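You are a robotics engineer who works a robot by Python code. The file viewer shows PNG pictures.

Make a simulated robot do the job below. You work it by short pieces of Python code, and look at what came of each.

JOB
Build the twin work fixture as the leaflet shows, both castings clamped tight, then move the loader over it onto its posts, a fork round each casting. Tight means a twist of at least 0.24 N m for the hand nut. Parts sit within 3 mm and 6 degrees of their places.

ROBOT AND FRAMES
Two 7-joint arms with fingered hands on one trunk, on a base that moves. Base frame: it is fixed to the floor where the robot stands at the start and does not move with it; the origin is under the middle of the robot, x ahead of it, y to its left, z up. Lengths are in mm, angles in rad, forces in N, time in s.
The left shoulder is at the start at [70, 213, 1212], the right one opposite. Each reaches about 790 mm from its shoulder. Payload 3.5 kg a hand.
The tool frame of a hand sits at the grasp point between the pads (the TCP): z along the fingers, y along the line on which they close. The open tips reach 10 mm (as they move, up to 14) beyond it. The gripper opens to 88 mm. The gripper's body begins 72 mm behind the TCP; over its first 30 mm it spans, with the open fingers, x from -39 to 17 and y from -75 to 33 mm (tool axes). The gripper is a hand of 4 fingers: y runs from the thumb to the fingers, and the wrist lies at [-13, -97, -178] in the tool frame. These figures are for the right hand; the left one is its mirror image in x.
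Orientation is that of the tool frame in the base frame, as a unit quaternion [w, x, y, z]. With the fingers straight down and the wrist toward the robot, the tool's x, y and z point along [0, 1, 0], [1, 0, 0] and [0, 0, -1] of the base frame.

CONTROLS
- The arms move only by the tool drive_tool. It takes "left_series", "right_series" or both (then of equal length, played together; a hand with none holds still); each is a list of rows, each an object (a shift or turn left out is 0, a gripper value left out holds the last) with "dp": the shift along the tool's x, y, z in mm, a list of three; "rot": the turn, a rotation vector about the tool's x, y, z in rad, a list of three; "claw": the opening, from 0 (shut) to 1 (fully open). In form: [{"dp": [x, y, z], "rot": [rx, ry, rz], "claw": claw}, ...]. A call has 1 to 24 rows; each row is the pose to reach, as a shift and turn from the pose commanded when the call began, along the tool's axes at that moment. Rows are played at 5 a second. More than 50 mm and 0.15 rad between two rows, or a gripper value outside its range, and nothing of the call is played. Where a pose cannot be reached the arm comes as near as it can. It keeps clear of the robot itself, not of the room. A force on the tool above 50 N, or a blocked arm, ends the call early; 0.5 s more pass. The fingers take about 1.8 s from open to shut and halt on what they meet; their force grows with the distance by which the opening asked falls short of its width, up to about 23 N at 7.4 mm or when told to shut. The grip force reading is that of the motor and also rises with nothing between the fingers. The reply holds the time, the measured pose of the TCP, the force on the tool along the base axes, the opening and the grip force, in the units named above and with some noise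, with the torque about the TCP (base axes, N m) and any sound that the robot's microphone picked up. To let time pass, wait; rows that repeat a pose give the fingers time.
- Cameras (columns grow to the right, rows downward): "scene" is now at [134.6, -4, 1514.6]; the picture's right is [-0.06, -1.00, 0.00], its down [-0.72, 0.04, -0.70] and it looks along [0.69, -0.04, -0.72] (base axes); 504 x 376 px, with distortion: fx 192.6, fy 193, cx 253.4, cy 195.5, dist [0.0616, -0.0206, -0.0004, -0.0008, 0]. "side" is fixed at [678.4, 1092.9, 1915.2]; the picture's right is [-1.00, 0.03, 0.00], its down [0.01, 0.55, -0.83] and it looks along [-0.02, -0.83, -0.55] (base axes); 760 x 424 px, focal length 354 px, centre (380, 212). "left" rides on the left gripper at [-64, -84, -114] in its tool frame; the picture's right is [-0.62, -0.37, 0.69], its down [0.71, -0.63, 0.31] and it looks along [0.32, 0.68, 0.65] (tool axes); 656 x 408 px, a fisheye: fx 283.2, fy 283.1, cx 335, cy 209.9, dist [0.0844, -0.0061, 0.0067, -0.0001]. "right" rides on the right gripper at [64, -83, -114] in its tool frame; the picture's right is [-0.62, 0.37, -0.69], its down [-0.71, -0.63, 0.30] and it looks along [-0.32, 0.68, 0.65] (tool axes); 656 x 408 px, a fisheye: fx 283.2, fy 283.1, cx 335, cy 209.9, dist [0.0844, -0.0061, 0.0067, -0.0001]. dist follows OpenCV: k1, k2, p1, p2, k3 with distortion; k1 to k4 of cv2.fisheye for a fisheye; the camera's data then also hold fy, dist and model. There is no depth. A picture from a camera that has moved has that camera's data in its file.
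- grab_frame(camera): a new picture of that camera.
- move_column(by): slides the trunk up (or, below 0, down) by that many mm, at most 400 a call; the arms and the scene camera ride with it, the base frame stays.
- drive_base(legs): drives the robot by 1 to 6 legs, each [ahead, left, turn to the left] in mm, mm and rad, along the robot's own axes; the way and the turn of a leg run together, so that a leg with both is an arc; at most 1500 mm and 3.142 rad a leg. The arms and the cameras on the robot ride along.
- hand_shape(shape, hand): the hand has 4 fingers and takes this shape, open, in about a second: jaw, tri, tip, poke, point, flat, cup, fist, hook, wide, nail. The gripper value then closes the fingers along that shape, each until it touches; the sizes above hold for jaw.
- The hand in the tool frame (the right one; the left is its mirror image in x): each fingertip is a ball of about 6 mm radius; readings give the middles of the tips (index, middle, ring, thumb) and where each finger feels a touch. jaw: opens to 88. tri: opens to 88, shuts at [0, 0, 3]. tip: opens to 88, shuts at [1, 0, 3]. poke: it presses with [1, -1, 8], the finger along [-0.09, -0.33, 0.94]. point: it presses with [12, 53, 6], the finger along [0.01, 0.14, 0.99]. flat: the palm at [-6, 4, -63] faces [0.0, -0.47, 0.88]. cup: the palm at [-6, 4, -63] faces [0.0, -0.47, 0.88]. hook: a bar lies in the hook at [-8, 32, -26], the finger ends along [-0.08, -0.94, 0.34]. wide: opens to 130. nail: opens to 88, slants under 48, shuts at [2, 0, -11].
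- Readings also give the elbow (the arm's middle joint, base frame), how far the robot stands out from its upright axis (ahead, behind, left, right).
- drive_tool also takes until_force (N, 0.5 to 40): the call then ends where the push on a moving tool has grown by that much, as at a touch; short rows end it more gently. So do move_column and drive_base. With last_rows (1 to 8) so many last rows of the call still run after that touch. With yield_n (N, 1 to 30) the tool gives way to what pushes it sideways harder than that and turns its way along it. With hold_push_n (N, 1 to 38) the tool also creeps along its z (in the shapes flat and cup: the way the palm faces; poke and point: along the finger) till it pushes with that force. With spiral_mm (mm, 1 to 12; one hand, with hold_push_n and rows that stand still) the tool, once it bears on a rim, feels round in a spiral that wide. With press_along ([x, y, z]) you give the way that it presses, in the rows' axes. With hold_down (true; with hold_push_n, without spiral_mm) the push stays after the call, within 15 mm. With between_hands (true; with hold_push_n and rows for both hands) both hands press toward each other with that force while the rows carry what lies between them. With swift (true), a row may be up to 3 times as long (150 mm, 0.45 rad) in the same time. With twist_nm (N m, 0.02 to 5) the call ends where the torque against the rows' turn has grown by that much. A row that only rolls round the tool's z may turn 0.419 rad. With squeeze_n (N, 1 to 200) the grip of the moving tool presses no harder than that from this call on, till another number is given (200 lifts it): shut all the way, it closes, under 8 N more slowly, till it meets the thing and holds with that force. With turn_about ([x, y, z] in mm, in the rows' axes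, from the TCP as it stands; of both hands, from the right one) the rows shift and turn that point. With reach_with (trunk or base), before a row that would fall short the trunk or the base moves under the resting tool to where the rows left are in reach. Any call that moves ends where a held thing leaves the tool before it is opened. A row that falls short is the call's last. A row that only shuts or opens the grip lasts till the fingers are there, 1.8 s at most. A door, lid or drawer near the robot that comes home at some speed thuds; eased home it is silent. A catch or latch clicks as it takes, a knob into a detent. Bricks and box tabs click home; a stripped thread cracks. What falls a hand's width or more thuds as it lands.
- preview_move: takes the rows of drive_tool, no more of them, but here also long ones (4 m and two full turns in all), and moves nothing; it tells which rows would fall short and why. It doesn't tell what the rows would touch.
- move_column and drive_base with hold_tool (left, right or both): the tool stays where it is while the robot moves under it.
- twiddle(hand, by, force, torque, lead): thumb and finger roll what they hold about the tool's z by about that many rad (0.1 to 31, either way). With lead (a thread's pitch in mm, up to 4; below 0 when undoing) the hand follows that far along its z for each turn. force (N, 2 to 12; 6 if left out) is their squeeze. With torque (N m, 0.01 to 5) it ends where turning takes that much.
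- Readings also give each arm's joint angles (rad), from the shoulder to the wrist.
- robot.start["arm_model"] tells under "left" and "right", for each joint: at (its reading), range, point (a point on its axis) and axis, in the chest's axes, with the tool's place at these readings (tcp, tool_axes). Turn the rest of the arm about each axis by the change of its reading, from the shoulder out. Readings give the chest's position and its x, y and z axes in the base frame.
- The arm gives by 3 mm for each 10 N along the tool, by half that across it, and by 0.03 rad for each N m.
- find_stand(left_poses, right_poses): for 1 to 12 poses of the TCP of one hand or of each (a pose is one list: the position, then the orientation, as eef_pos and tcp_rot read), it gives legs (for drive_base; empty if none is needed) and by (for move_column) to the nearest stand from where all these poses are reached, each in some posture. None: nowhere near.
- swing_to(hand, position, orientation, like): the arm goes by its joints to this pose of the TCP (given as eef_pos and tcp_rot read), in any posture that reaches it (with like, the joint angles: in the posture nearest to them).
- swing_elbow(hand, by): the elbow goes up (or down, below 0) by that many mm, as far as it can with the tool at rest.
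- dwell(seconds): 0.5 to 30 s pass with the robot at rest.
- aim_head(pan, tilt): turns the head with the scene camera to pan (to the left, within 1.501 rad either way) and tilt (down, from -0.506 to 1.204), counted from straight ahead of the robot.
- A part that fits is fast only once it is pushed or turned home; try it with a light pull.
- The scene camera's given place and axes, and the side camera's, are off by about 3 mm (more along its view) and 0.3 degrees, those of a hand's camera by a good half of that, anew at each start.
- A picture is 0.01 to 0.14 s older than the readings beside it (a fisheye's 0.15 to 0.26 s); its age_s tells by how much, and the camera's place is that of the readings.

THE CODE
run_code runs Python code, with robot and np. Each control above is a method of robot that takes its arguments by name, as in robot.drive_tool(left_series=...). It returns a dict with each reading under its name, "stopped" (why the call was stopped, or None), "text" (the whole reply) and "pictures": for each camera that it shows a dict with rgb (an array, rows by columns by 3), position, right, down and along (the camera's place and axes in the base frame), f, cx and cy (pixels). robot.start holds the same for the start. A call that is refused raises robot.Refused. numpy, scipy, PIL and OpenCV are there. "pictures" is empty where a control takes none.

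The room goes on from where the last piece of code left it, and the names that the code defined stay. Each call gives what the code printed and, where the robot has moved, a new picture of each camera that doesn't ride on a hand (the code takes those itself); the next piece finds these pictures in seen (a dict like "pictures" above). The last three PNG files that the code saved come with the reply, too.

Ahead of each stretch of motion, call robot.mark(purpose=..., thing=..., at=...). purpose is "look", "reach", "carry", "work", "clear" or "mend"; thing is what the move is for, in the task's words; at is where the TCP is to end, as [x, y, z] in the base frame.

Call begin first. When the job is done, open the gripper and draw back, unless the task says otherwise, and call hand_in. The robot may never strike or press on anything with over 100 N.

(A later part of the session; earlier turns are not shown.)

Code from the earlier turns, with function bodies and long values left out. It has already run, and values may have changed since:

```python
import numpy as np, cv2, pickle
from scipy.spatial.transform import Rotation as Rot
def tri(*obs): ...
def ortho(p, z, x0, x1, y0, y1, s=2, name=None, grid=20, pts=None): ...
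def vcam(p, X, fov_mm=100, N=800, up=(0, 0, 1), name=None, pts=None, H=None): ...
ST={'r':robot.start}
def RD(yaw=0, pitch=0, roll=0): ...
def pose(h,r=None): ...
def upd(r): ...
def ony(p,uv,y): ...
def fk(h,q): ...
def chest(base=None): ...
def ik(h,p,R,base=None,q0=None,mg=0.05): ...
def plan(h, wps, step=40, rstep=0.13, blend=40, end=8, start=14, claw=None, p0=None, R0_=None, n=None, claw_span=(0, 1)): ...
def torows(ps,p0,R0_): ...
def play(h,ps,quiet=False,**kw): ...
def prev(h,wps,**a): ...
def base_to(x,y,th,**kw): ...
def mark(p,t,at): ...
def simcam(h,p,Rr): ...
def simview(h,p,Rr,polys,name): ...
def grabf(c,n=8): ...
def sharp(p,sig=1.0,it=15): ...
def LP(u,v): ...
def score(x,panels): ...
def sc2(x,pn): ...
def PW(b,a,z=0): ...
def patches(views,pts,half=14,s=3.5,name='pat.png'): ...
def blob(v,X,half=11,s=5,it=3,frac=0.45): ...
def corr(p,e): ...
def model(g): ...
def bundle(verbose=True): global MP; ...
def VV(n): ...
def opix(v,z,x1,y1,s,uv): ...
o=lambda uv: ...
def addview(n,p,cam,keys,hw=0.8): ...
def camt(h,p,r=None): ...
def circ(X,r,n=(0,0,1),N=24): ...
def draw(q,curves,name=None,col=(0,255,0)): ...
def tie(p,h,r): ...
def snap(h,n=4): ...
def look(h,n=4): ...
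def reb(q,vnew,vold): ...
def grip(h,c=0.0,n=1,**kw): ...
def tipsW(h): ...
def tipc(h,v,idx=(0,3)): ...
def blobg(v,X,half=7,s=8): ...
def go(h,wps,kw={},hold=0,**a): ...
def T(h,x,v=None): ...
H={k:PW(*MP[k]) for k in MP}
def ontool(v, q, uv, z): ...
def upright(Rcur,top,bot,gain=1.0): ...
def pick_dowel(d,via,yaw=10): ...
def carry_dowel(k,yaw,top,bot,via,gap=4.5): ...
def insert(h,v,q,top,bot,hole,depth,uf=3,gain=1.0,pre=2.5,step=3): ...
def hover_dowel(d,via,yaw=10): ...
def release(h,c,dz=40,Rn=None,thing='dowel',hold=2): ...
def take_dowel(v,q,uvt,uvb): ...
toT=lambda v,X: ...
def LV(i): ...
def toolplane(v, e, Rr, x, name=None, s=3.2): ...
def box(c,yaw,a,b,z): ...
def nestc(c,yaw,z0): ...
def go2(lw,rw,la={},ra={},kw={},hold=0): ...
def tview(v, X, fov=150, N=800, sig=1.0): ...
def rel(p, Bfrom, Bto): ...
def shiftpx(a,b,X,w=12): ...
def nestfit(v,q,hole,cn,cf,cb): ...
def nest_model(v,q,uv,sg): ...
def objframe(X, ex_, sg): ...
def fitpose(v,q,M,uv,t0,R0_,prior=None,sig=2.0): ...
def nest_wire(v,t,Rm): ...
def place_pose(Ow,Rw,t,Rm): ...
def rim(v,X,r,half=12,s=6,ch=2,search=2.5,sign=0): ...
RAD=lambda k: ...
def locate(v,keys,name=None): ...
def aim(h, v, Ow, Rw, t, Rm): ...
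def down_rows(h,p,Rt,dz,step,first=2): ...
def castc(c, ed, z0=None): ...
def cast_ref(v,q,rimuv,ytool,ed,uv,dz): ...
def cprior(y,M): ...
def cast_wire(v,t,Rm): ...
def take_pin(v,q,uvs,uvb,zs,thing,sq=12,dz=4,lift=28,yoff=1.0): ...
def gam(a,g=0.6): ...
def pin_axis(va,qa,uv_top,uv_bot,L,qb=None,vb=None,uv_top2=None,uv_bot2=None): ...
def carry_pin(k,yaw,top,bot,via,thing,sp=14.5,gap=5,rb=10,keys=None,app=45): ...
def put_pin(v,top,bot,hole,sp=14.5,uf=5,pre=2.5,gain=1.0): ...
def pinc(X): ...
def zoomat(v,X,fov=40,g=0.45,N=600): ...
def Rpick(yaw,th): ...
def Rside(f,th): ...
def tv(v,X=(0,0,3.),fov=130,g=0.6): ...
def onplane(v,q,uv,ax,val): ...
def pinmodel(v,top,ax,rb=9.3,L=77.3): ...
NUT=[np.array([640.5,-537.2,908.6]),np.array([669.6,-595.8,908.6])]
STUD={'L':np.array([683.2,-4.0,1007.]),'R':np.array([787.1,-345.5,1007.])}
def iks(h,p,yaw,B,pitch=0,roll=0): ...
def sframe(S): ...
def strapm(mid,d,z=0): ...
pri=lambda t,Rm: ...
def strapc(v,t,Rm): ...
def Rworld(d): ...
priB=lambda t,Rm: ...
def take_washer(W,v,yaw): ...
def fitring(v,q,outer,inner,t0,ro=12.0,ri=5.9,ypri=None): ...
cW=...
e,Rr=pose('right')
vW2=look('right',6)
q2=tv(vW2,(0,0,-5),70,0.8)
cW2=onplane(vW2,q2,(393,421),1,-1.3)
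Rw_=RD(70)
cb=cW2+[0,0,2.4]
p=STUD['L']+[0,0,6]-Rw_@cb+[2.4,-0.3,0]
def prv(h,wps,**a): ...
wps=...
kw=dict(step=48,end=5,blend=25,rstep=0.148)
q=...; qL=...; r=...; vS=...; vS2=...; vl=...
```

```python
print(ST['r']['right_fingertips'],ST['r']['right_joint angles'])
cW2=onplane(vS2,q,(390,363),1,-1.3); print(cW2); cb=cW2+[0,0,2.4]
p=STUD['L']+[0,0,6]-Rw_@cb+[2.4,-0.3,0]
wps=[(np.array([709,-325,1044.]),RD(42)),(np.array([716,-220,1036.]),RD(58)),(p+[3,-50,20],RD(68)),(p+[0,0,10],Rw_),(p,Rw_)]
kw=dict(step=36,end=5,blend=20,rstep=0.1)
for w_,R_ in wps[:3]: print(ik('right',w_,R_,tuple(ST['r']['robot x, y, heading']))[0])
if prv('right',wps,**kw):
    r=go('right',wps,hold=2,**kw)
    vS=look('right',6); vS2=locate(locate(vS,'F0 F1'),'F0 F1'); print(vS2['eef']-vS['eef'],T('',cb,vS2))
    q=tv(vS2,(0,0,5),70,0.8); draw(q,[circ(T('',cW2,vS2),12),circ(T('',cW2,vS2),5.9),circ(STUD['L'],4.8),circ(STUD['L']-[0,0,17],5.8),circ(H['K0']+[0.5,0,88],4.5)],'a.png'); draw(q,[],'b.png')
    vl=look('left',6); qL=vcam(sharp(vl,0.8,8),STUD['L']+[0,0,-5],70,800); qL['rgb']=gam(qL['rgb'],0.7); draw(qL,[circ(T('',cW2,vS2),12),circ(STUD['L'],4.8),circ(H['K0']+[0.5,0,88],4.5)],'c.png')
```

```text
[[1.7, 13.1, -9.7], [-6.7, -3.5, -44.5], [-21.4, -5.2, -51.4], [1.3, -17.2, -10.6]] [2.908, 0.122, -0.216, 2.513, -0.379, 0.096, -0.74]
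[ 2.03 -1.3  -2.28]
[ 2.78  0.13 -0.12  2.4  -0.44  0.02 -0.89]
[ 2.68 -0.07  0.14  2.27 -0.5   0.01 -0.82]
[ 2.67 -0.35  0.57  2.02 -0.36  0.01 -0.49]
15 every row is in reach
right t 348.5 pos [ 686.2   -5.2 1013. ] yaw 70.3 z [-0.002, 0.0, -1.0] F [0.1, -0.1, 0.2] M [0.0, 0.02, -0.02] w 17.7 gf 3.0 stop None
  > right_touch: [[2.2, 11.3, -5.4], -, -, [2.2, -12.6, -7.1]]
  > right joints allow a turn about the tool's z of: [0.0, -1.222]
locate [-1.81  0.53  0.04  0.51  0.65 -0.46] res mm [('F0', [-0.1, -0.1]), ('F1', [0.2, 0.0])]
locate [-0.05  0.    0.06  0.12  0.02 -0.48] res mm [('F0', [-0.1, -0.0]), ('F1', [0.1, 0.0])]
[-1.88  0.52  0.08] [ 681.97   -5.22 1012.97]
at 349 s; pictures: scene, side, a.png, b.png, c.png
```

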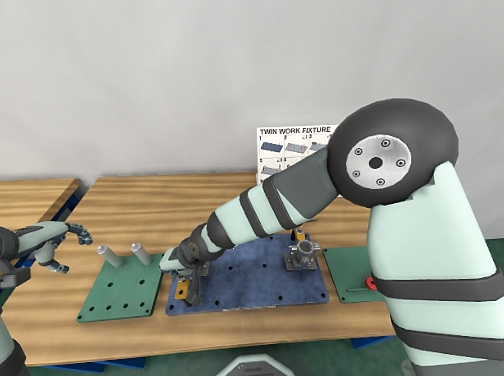

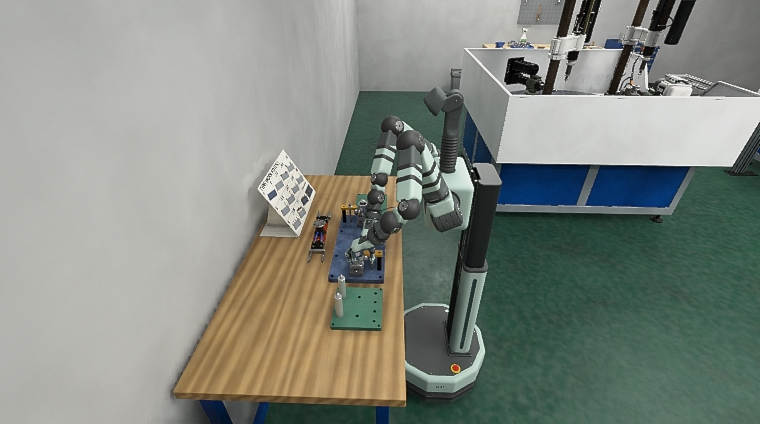

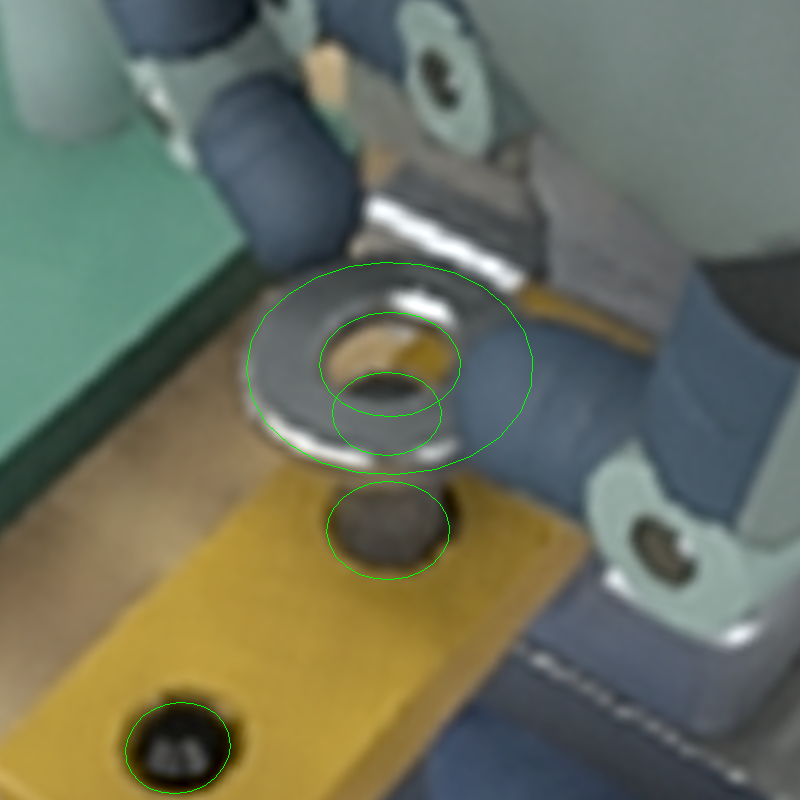

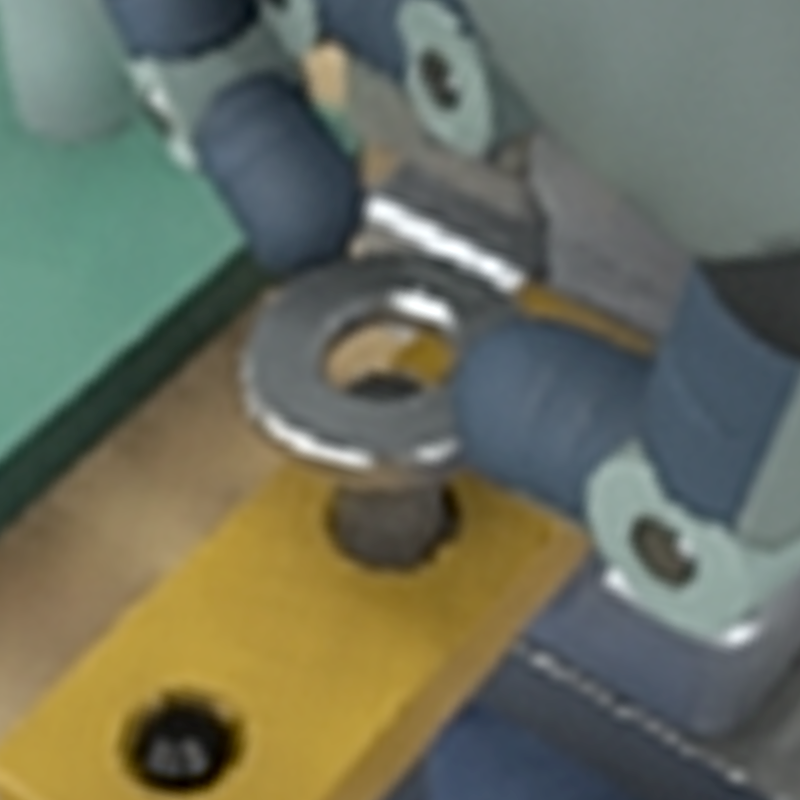

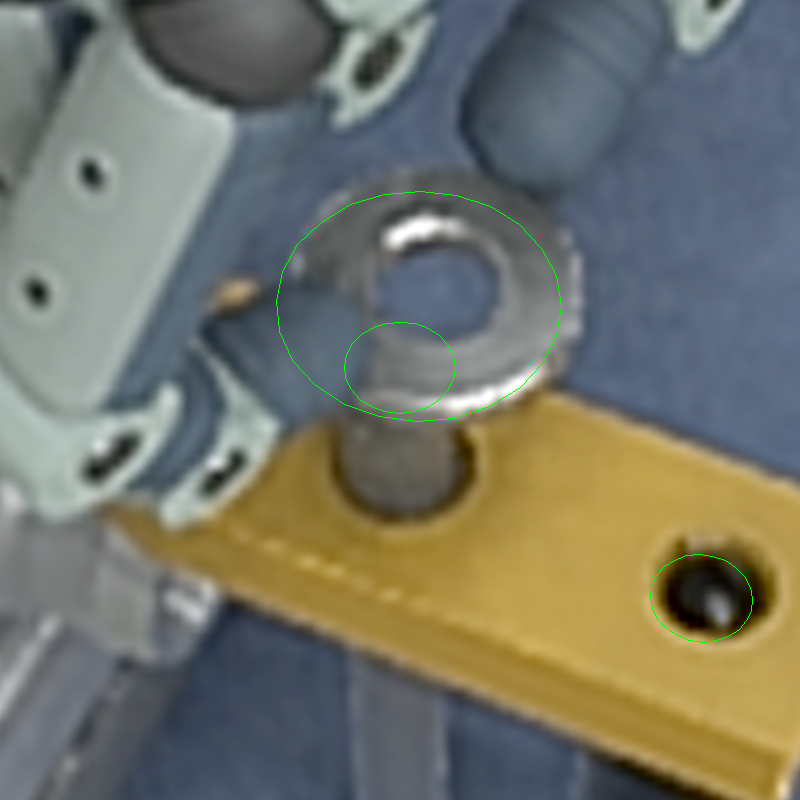

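```python
X,er=tri((q,(385,352)),(qL,(434,276))); print(X,er,toT(vS2,X))
sh=STUD['L']-X; gap=X[2]-2.4-1007; print(sh,gap)
e,Rr=pose('right'); p=e+[sh[0],sh[1],0]
ps=[[p-[0,0,dz],Rr,None] for dz in [1,gap-3]+list(np.arange(gap-1.5,gap+3.1,1.5))+list(np.arange(gap+5.5,gap+17,2.5))]
r=play('right',ps,until_force=2.2)
vS3=look('right',6); print(ST['r']['right_eef_pos'][2]-e[2])
q=tv(vS3,(0,0,-2),70,0.8); draw(q,[],'a.png')
vl=look('left',6); qL=vcam(sharp(vl,0.8,8),STUD['L']+[0,0,-5],70,800); qL['rgb']=gam(qL['rgb'],0.7); draw(qL,[],'b.png')
```

```text
[ 680.68   -5.88 1018.65] [0.3, 0.3] [ 3.04 -2.36 -5.56]
[  2.52   1.88 -11.65] 9.247472631740038
right t 351.5 pos [689.4  -3.  988.8] yaw 70.3 z [-0.002, -0.002, -1.0] F [0.1, -0.6, 0.3] M [0.0, -0.01, 0.03] w 18.0 gf 2.8 stop stopped in row 11 (right hand): the force on the tool changed by as much as was asked; the commanded pose now lies on the row's line, as far along as the tool got
  > right_touch: [[3.0, 11.3, -5.6], -, -, [3.8, -12.4, -5.0]]
  > right joints allow a turn about the tool's z of: [0.175, -1.222]
  > stopped in row 11 (right hand): the force on the tool changed by as much as was asked; the commanded pose now lies on the row's line, as far along as the tool got
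-24.200000000000045
at 351 s; pictures: scene, side, a.png, b.png
```

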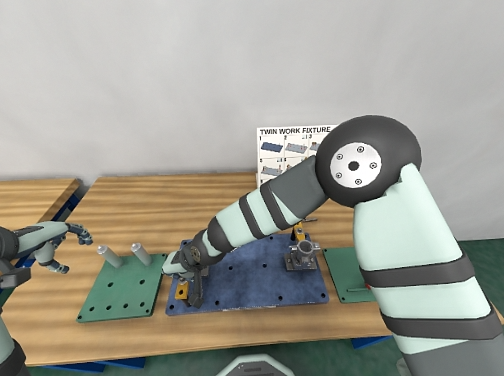

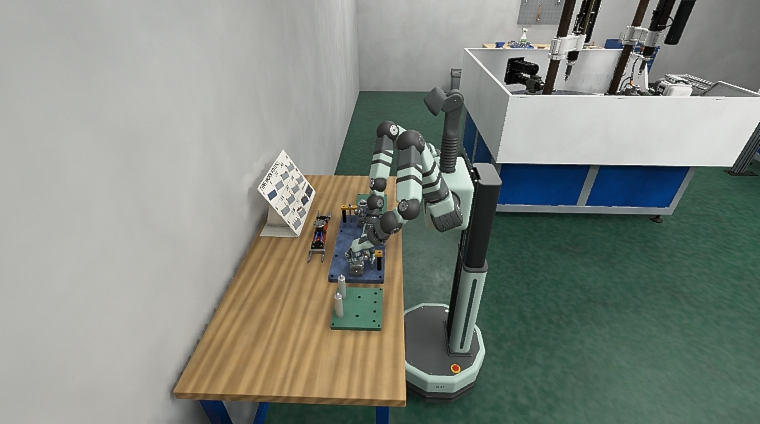

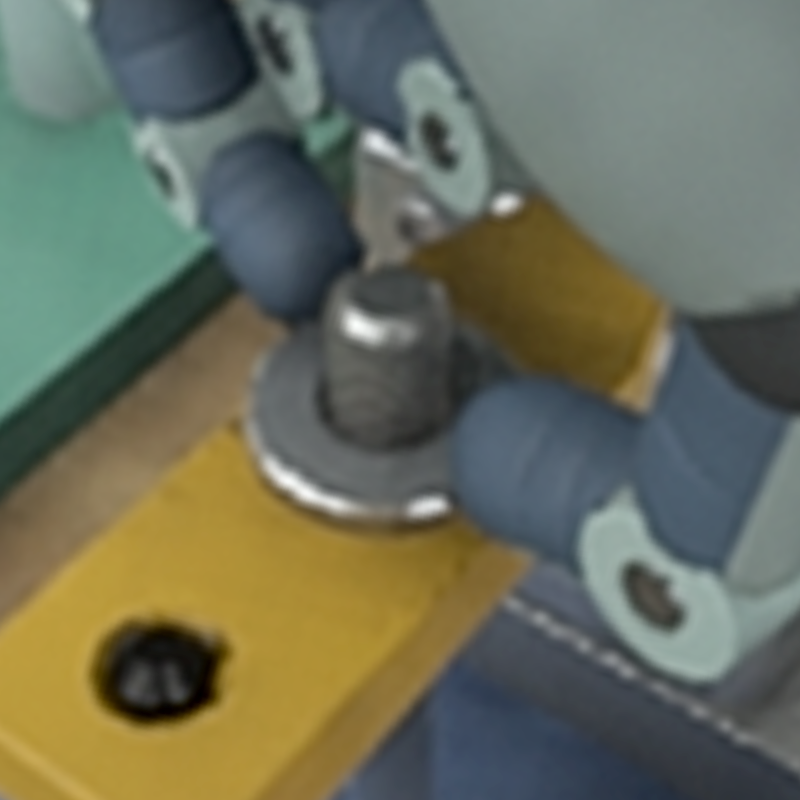

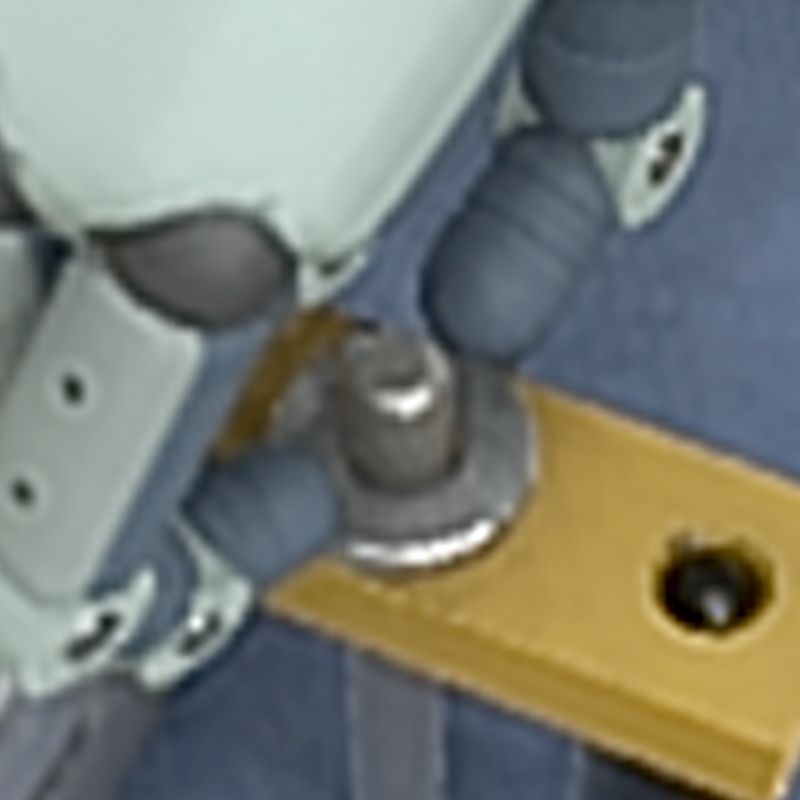

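```python
e,Rr=pose('right')
mark('clear','washer',e+[0,0,50]); grip('right',34/88,1)
go('right',[(e+[0,0,30],None),(e+[8,-35,62],RD(75))],step=25,hold=1,blend=12)
vc3=look('right',4)
mark('reach','hand nut',NUT[1]-[0,0,3.6])
r=upd(robot.hand_shape(shape='tip',hand='right')); print(r['right_fingertips'],r['right_grip_width'])
N2=NUT[1]+[3,0.5,0]
wps=[(np.array([715,-170,1060.]),RD(78)),(np.array([720,-440,1055.]),RD(70)),(N2+[5,10,70],RD(60)),(N2+[0,0,32],RD(60))]
kw=dict(step=48,blend=30)
if prv('right',wps,**kw):
    r=go('right',wps,claw=52/88,hold=2,**kw)
    print(r['right_fingertips'],r['right_grip_width'])
    vN=look('right',6)
    ortho(sharp(vN,0.8,8),908.6,620,720,-650,-550,8,'b.png',10)
q=vcam(sharp(vc3,0.8,8),STUD['L']+[-5,0,-17],120,800); q['rgb']=gam(q['rgb'],0.7); draw(q,[],'a.png')
# thread spacing from an earlier close picture
vt=LV(104); qt=vcam(sharp(vt,0.7,12),STUD['R']-[0,0,15],50,800); draw(qt,[circ(STUD['R']-[0,0,k],4.9) for k in (0,15,30)],'c.png')
```

```text
right t 352.6 pos [689.5  -2.9 988.8] yaw 70.3 z [-0.002, -0.002, -1.0] F [0.0, -0.4, -0.2] M [-0.03, 0.02, 0.0] w 33.5 gf 0.0 stop None
  > right joints allow a turn about the tool's z of: [0.175, -1.222]
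  tips [[1.1, 22.9, -11.0], [-6.7, -4.0, -39.6], [-21.0, -5.3, -46.7], [1.3, -23.7, -10.8]]
right t 353.9 pos [ 696.4  -37.3 1052.5] yaw 75.1 z [-0.002, 0.002, -1.0] F [-0.1, -0.6, 0.3] M [-0.01, -0.02, 0.01] w 33.3 gf 0.1 stop None
  > right joints allow a turn about the tool's z of: [0.698, -1.571]
[[0.2, 48.4, 2.0], [-6.7, -4.0, -39.6], [-21.0, -5.3, -46.7], [1.4, -50.3, 0.8]] 77.2
17 every row is in reach
right t 359.4 pos [ 671.6 -596.1  940.4] yaw 59.9 z [0.003, 0.003, -1.0] F [0.0, -0.3, -0.2] M [0.0, 0.0, -0.02] w 52.3 gf 0.1 stop None
  > right joints allow a turn about the tool's z of: [5.585, -2.094]
[[-0.2, 30.7, 2.3], [-6.9, -2.7, -39.2], [-20.7, -6.5, -46.1], [-0.8, -31.9, 3.4]] 52.3
at 359 s; pictures: scene, side, b.png, a.png, c.png
```

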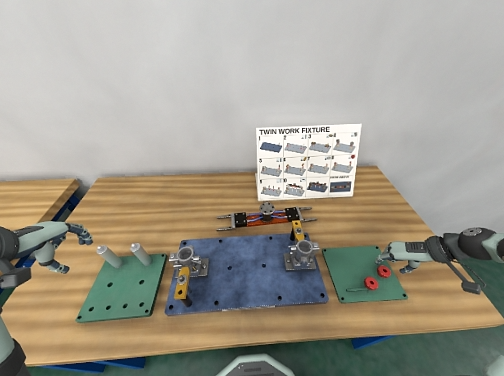

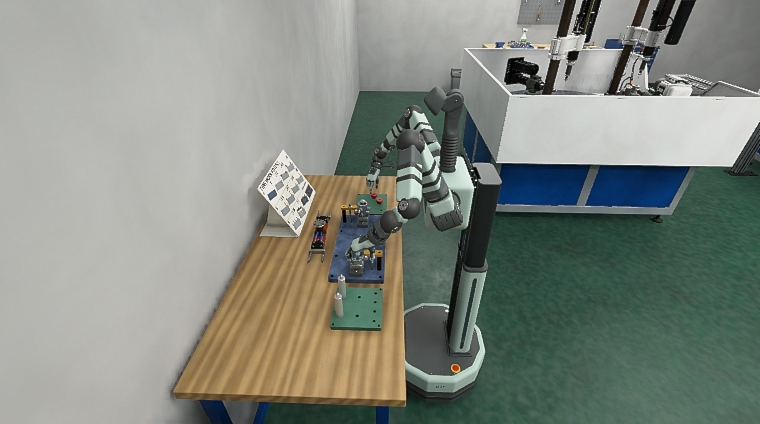

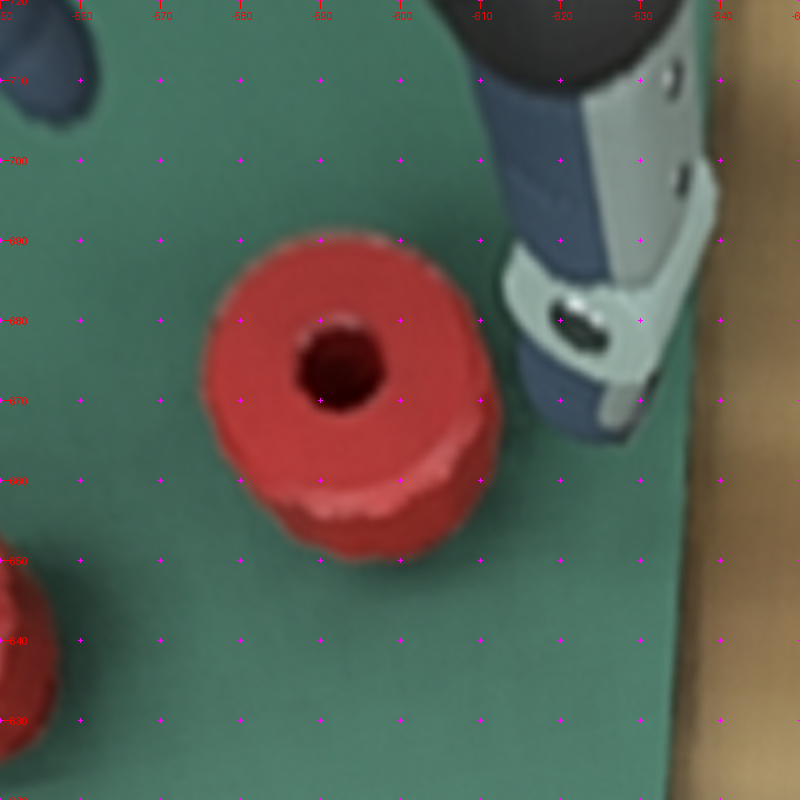

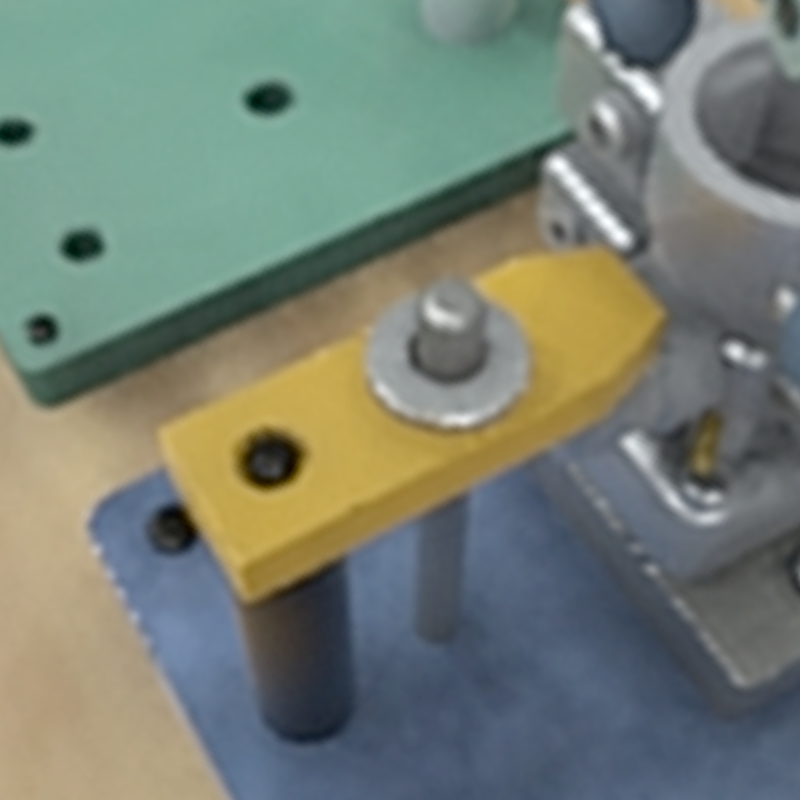

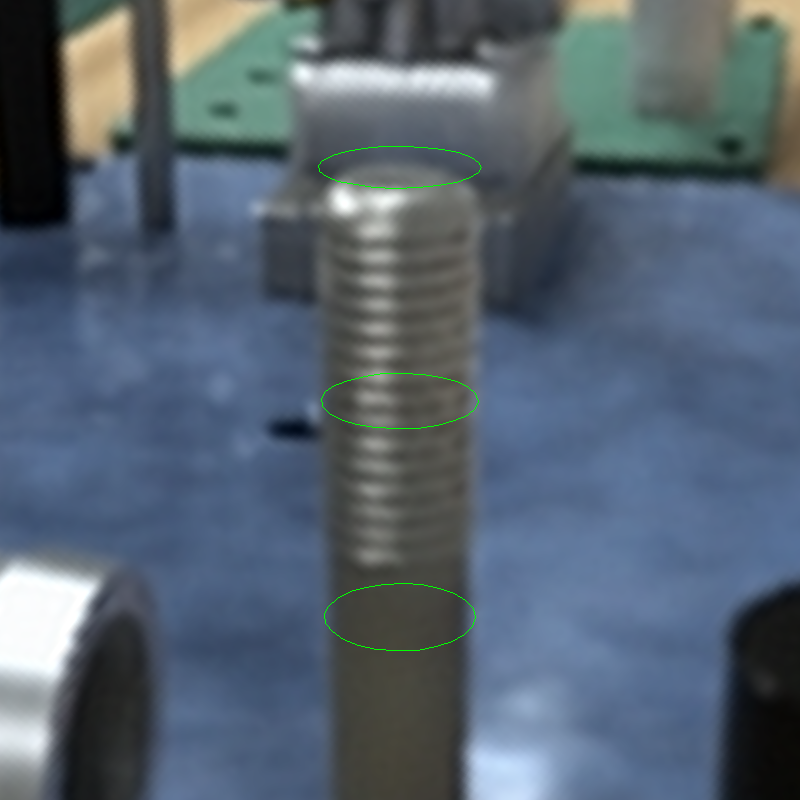

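```python
e,Rr=pose('right'); g=np.array([673.1,-592.9,906.3])-RD(60)@np.array([0,-0.8,0])+(e-vN['eef'])
r=go('right',[(g+[0,0,14],RD(60)),(g,RD(60))],step=10,hold=2,end=4,blend=6,kw=dict(until_force=3))
vN1=look('right',6); q=tv(vN1,(0,0,0),90,0.8); draw(q,[circ(T('',np.array([0,-0.8,-3.7]),vN1),17.6),circ(T('',np.array([0,-0.8,-3.7]),vN1),5.5)],'a.png')
```

```text
right t 361.3 pos [ 673.5 -592.   904.3] yaw 59.9 z [0.003, 0.003, -1.0] F [0.3, -0.9, 1.1] M [0.03, 0.01, -0.02] w 52.3 gf 0.1 stop None
  > right joints allow a turn about the tool's z of: [5.585, -2.094]
at 361 s; pictures: scene, side, a.png
```

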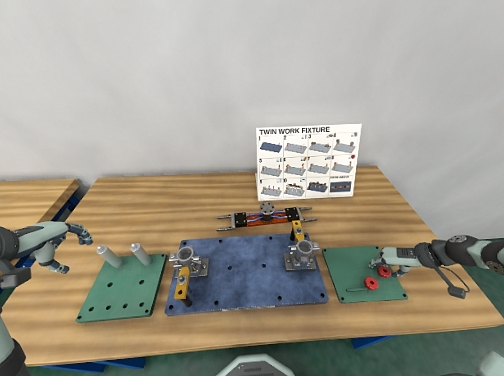

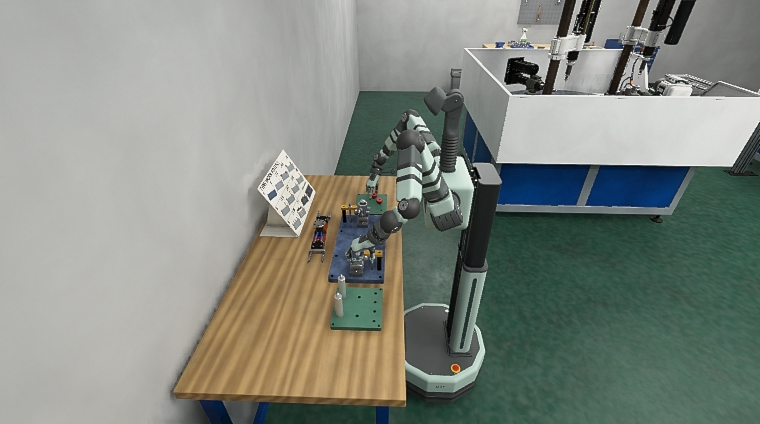

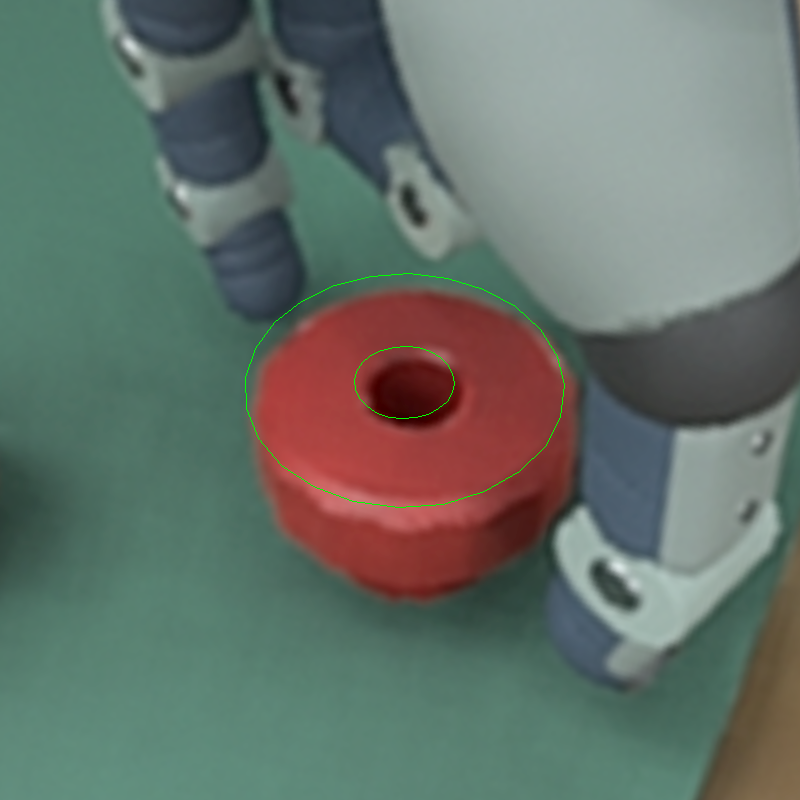

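```python
r=grip('right',0.0,2,squeeze_n=8)
e,Rr=pose('right'); mark('carry','hand nut',STUD['R']+[0,0,16])
r=go('right',[(e+[0,0,30],None)],step=12,hold=2); print(r['right_fingertips'])
vN2=look('right',6); q2=tv(vN2,(0,0,0),90,0.8); draw(q2,[],'a.png')
```

```text
right t 363.4 pos [ 673.3 -592.   904.3] yaw 59.9 z [0.003, 0.003, -1.0] F [-0.2, -0.3, 0.2] M [-0.03, 0.03, 0.04] w 27.8 gf 7.9 stop None
  > right_touch: [[-0.1, 15.2, 3.0], -, -, [0.4, -17.7, 2.8]]
  > right joints allow a turn about the tool's z of: [5.585, -2.094]
  tips [[1.4, 17.9, 3.4], [-7.6, -2.9, -46.6], [-21.2, -5.8, -52.5], [-0.5, -23.9, 2.2]]
right t 364.5 pos [ 674.4 -591.8  935.9] yaw 59.9 z [0.003, 0.003, -1.0] F [0.0, 0.3, -0.2] M [0.04, 0.02, 0.01] w 27.8 gf 8.2 stop None
  > right_touch: [[0.3, 14.4, 3.2], -, -, [1.1, -18.6, 3.3]]
  > right joints allow a turn about the tool's z of: [5.585, -2.094]
[[1.4, 17.9, 3.4], [-6.3, -2.1, -49.1], [-21.2, -4.0, -55.0], [-0.5, -23.9, 2.2]]
at 365 s; pictures: scene, side, a.png
```

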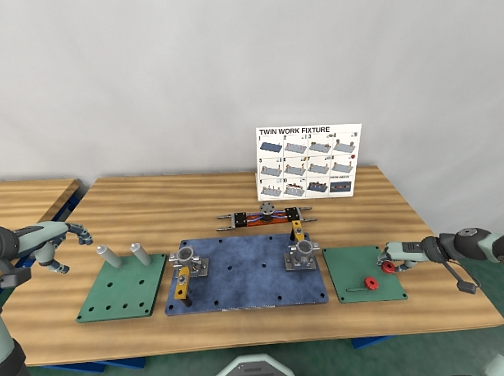

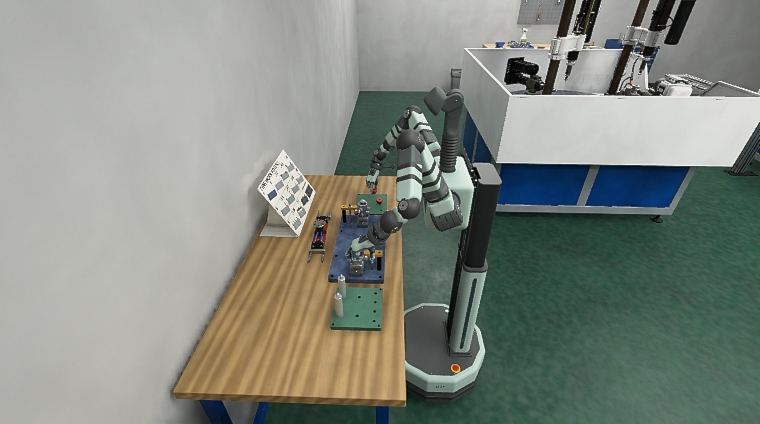

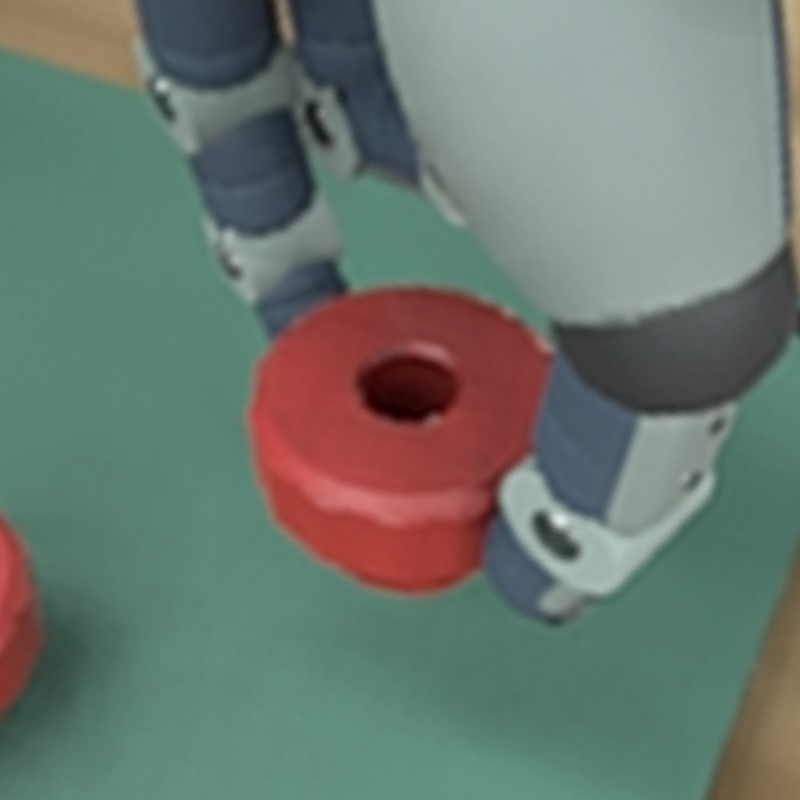

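```python
cN=onplane(vN2,q2,(410,386),1,-2.2); print(cN)
nb=cN+[0,0,21.5]
Rw_=RD(80)
p=STUD['R']+[0,0,13]-Rw_@nb+[2.4,0.2,-0.8]
wps=[(np.array([700,-550,1030.]),RD(66)),(p+[-10,-45,25],Rw_),(p+[0,0,8],Rw_),(p,Rw_)]
kw=dict(step=42,end=5,blend=22)
if prv('right',wps,**kw):
    r=go('right',wps,hold=2,**kw)
    vS=look('right',6); vS2=locate(locate(vS,'B3 F3 H3 F2'),'B3 F3 H3 F2 F1'); print(vS2['eef']-vS['eef'],T('',nb,vS2))
    q=tv(vS2,(0,0,20),90,0.8); draw(q,[circ(T('',cN,vS2),17.6),circ(T('',cN,vS2),5.5),circ(T('',nb,vS2),11),circ(STUD['R'],4.8),circ(STUD['R']-[0,0,15],12)],'a.png')
```

```text
[ 0.29 -2.2  -4.38]
12 every row is in reach
right t 368.2 pos [ 789.9 -343.  1035.9] yaw 80.2 z [-0.004, -0.002, -1.0] F [-1.0, -0.3, 0.3] M [-0.02, -0.01, -0.02] w 28.1 gf 8.4 stop None
  > right_touch: [[-1.0, 15.6, 2.6], -, -, [0.0, -18.9, 2.0]]
  > right joints allow a turn about the tool's z of: [2.793, -2.269]
locate [-2.85 -1.53  0.93 -0.44  0.71  0.45] res mm [('B3', [0.0, -0.0]), ('F3', [0.2, 0.1]), ('H3', [-0.4, -1.0]), ('F2', [-0.1, 0.1])]
locate [-0.06 -0.06  0.15 -0.06 -0.12 -0.  ] res mm [('B3', [0.0, -0.1]), ('F3', [0.1, 0.1]), ('H3', [-0.4, -0.9]), ('F2', [-0.1, 0.2]), ('F1', [-0.1, 0.1])]
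[-3.01 -1.61  1.  ] [ 786.16 -346.78 1019.79]
at 368 s; pictures: scene, side, a.png
```

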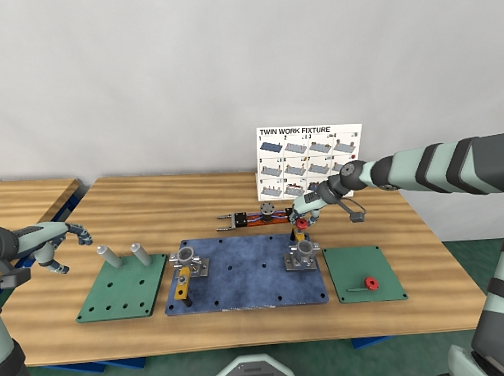

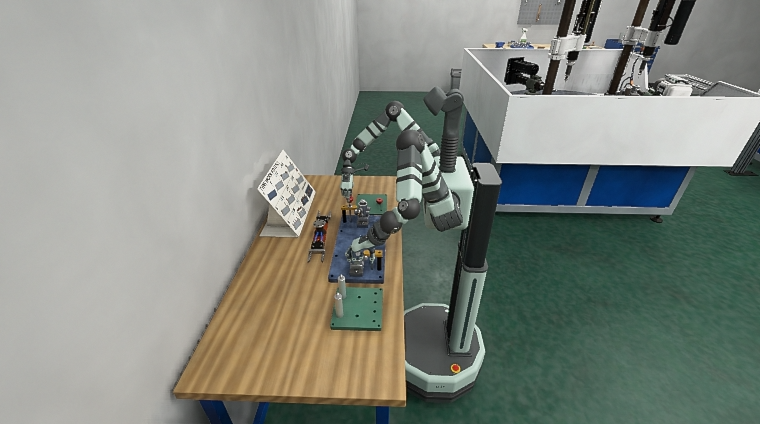

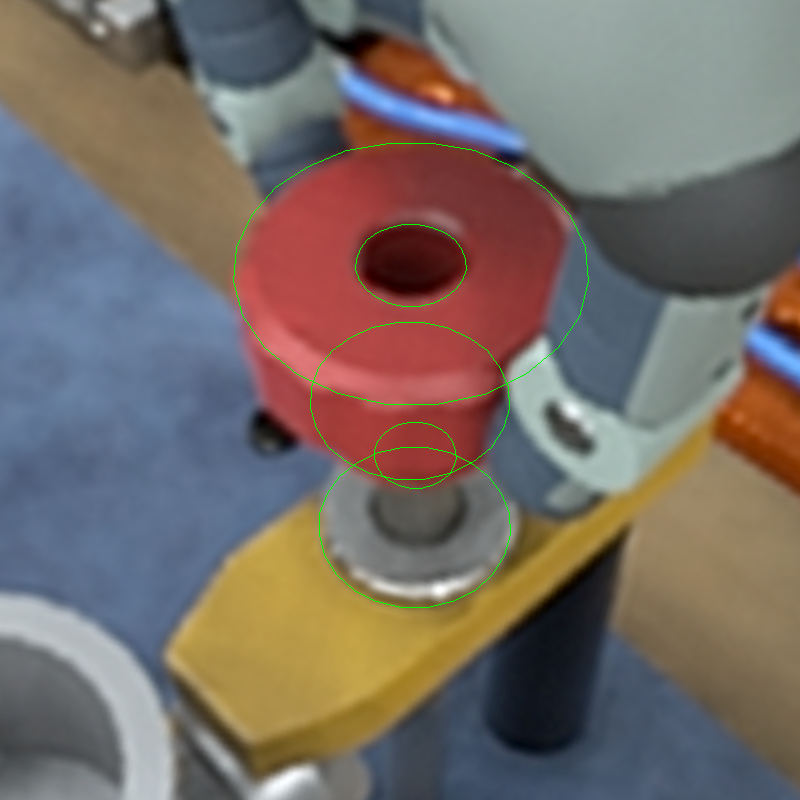

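```python
qa_=tv(vN1,(0,0,3),55,0.7); qb_=tv(vN2,(0,0,3),55,0.7); qc_=tv(vS,(0,0,3),55,0.7)
draw(qa_,[],'a.png');draw(qb_,[],'b.png');draw(qc_,[],'c.png')
```

```text
at 368 s; pictures: a.png, b.png, c.png
```

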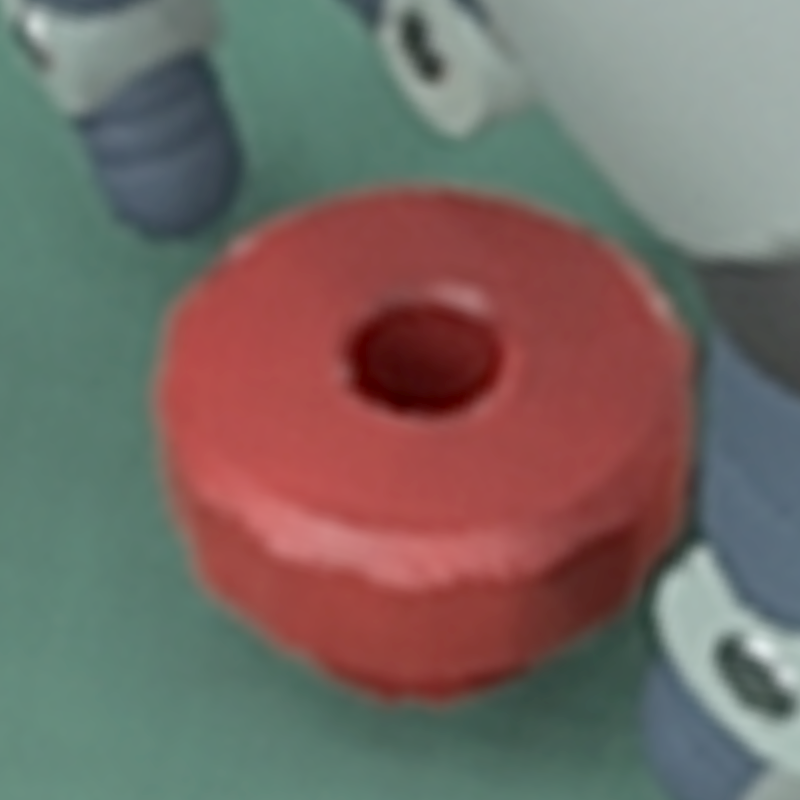

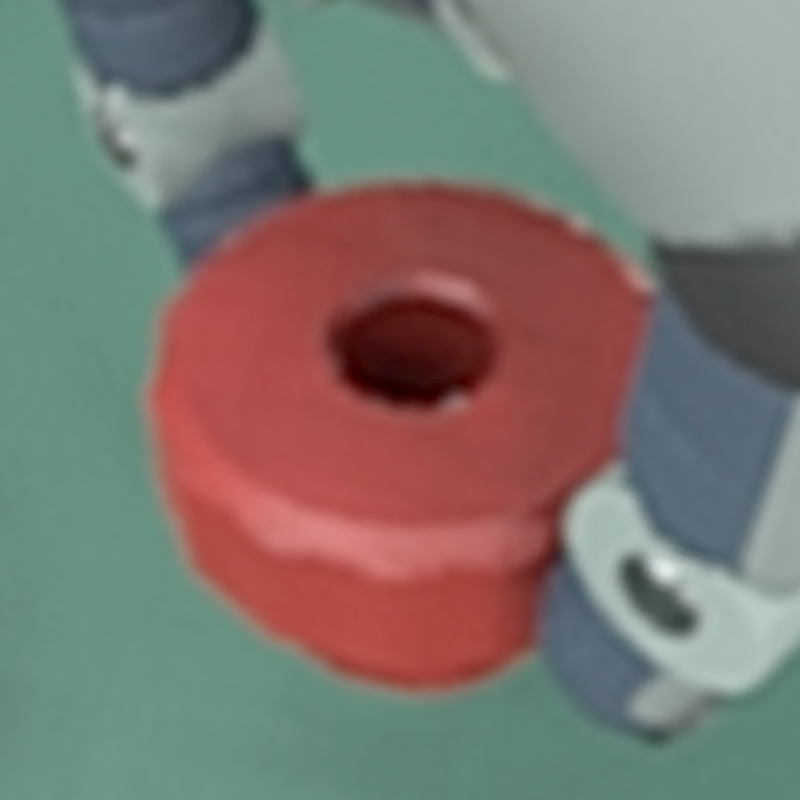

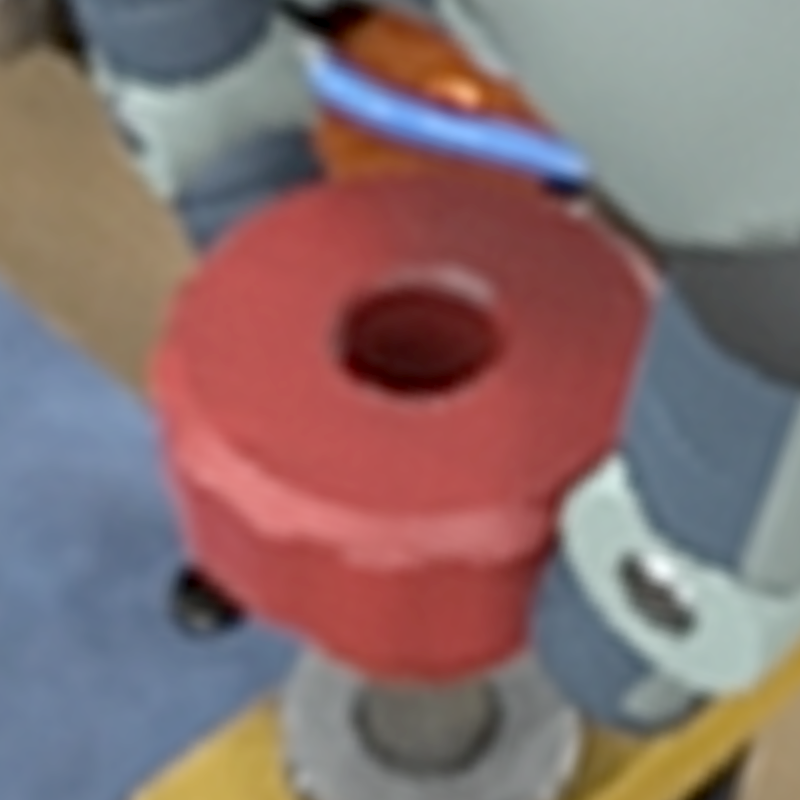

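```python
cN=onplane(vS,qc_,(419,336),1,-2.0); nb=cN+[0,0,21.5]; X=T('',nb,vS2); print(cN,X)
sh=STUD['R']+[0.2,0.2,0]-X; gap=-sh[2]
e,Rr=pose('right'); p=e+[sh[0],sh[1],0]
ps=[[p-[0,0,dz],Rr,None] for dz in [4,gap-4]+list(np.arange(gap-2,gap+8.1,1.5))]
r=play('right',ps,until_force=3)
vS3=look('right',6); vS3=locate(locate(vS3,'B3 F3 F2'),'B3 F3 F2 F1'); print(T('',nb,vS3))
q=tv(vS3,(0,0,12),80,0.8); draw(q,[circ(T('',cN,vS3),5.5),circ(STUD['R']-[0,0,13.5],12)],'a.png')
```

```text
[-0.06 -2.   -5.09] [ 786.54 -346.64 1020.5 ]
right t 370.4 pos [ 790.4 -343.4 1018.5] yaw 80.2 z [-0.004, -0.002, -1.0] F [-0.7, -0.5, 1.0] M [-0.01, 0.02, -0.02] w 28.1 gf 8.1 stop stopped in row 9 (right hand): the force on the tool changed by as much as was asked; the commanded pose now lies on the row's line, as far along as the tool got
  > right_touch: [[-0.5, 15.7, 2.3], -, -, [-0.4, -18.4, 2.1]]
  > right joints allow a turn about the tool's z of: [5.236, -2.269]
  > stopped in row 9 (right hand): the force on the tool changed by as much as was asked; the commanded pose now lies on the row's line, as far along as the tool got
locate [-1.96 -0.64  1.19 -0.56  0.64  0.26] res mm [('B3', [-0.1, -0.1]), ('F3', [0.2, 0.1]), ('F2', [-0.1, 0.1])]
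locate [-0.03  0.    0.15 -0.23 -0.05 -0.52] res mm [('B3', [-0.0, -0.1]), ('F3', [0.1, 0.1]), ('F2', [-0.1, 0.1]), ('F1', [-0.3, -0.1])]
[ 788.   -346.16 1003.33]
at 370 s; pictures: scene, side, a.png
```

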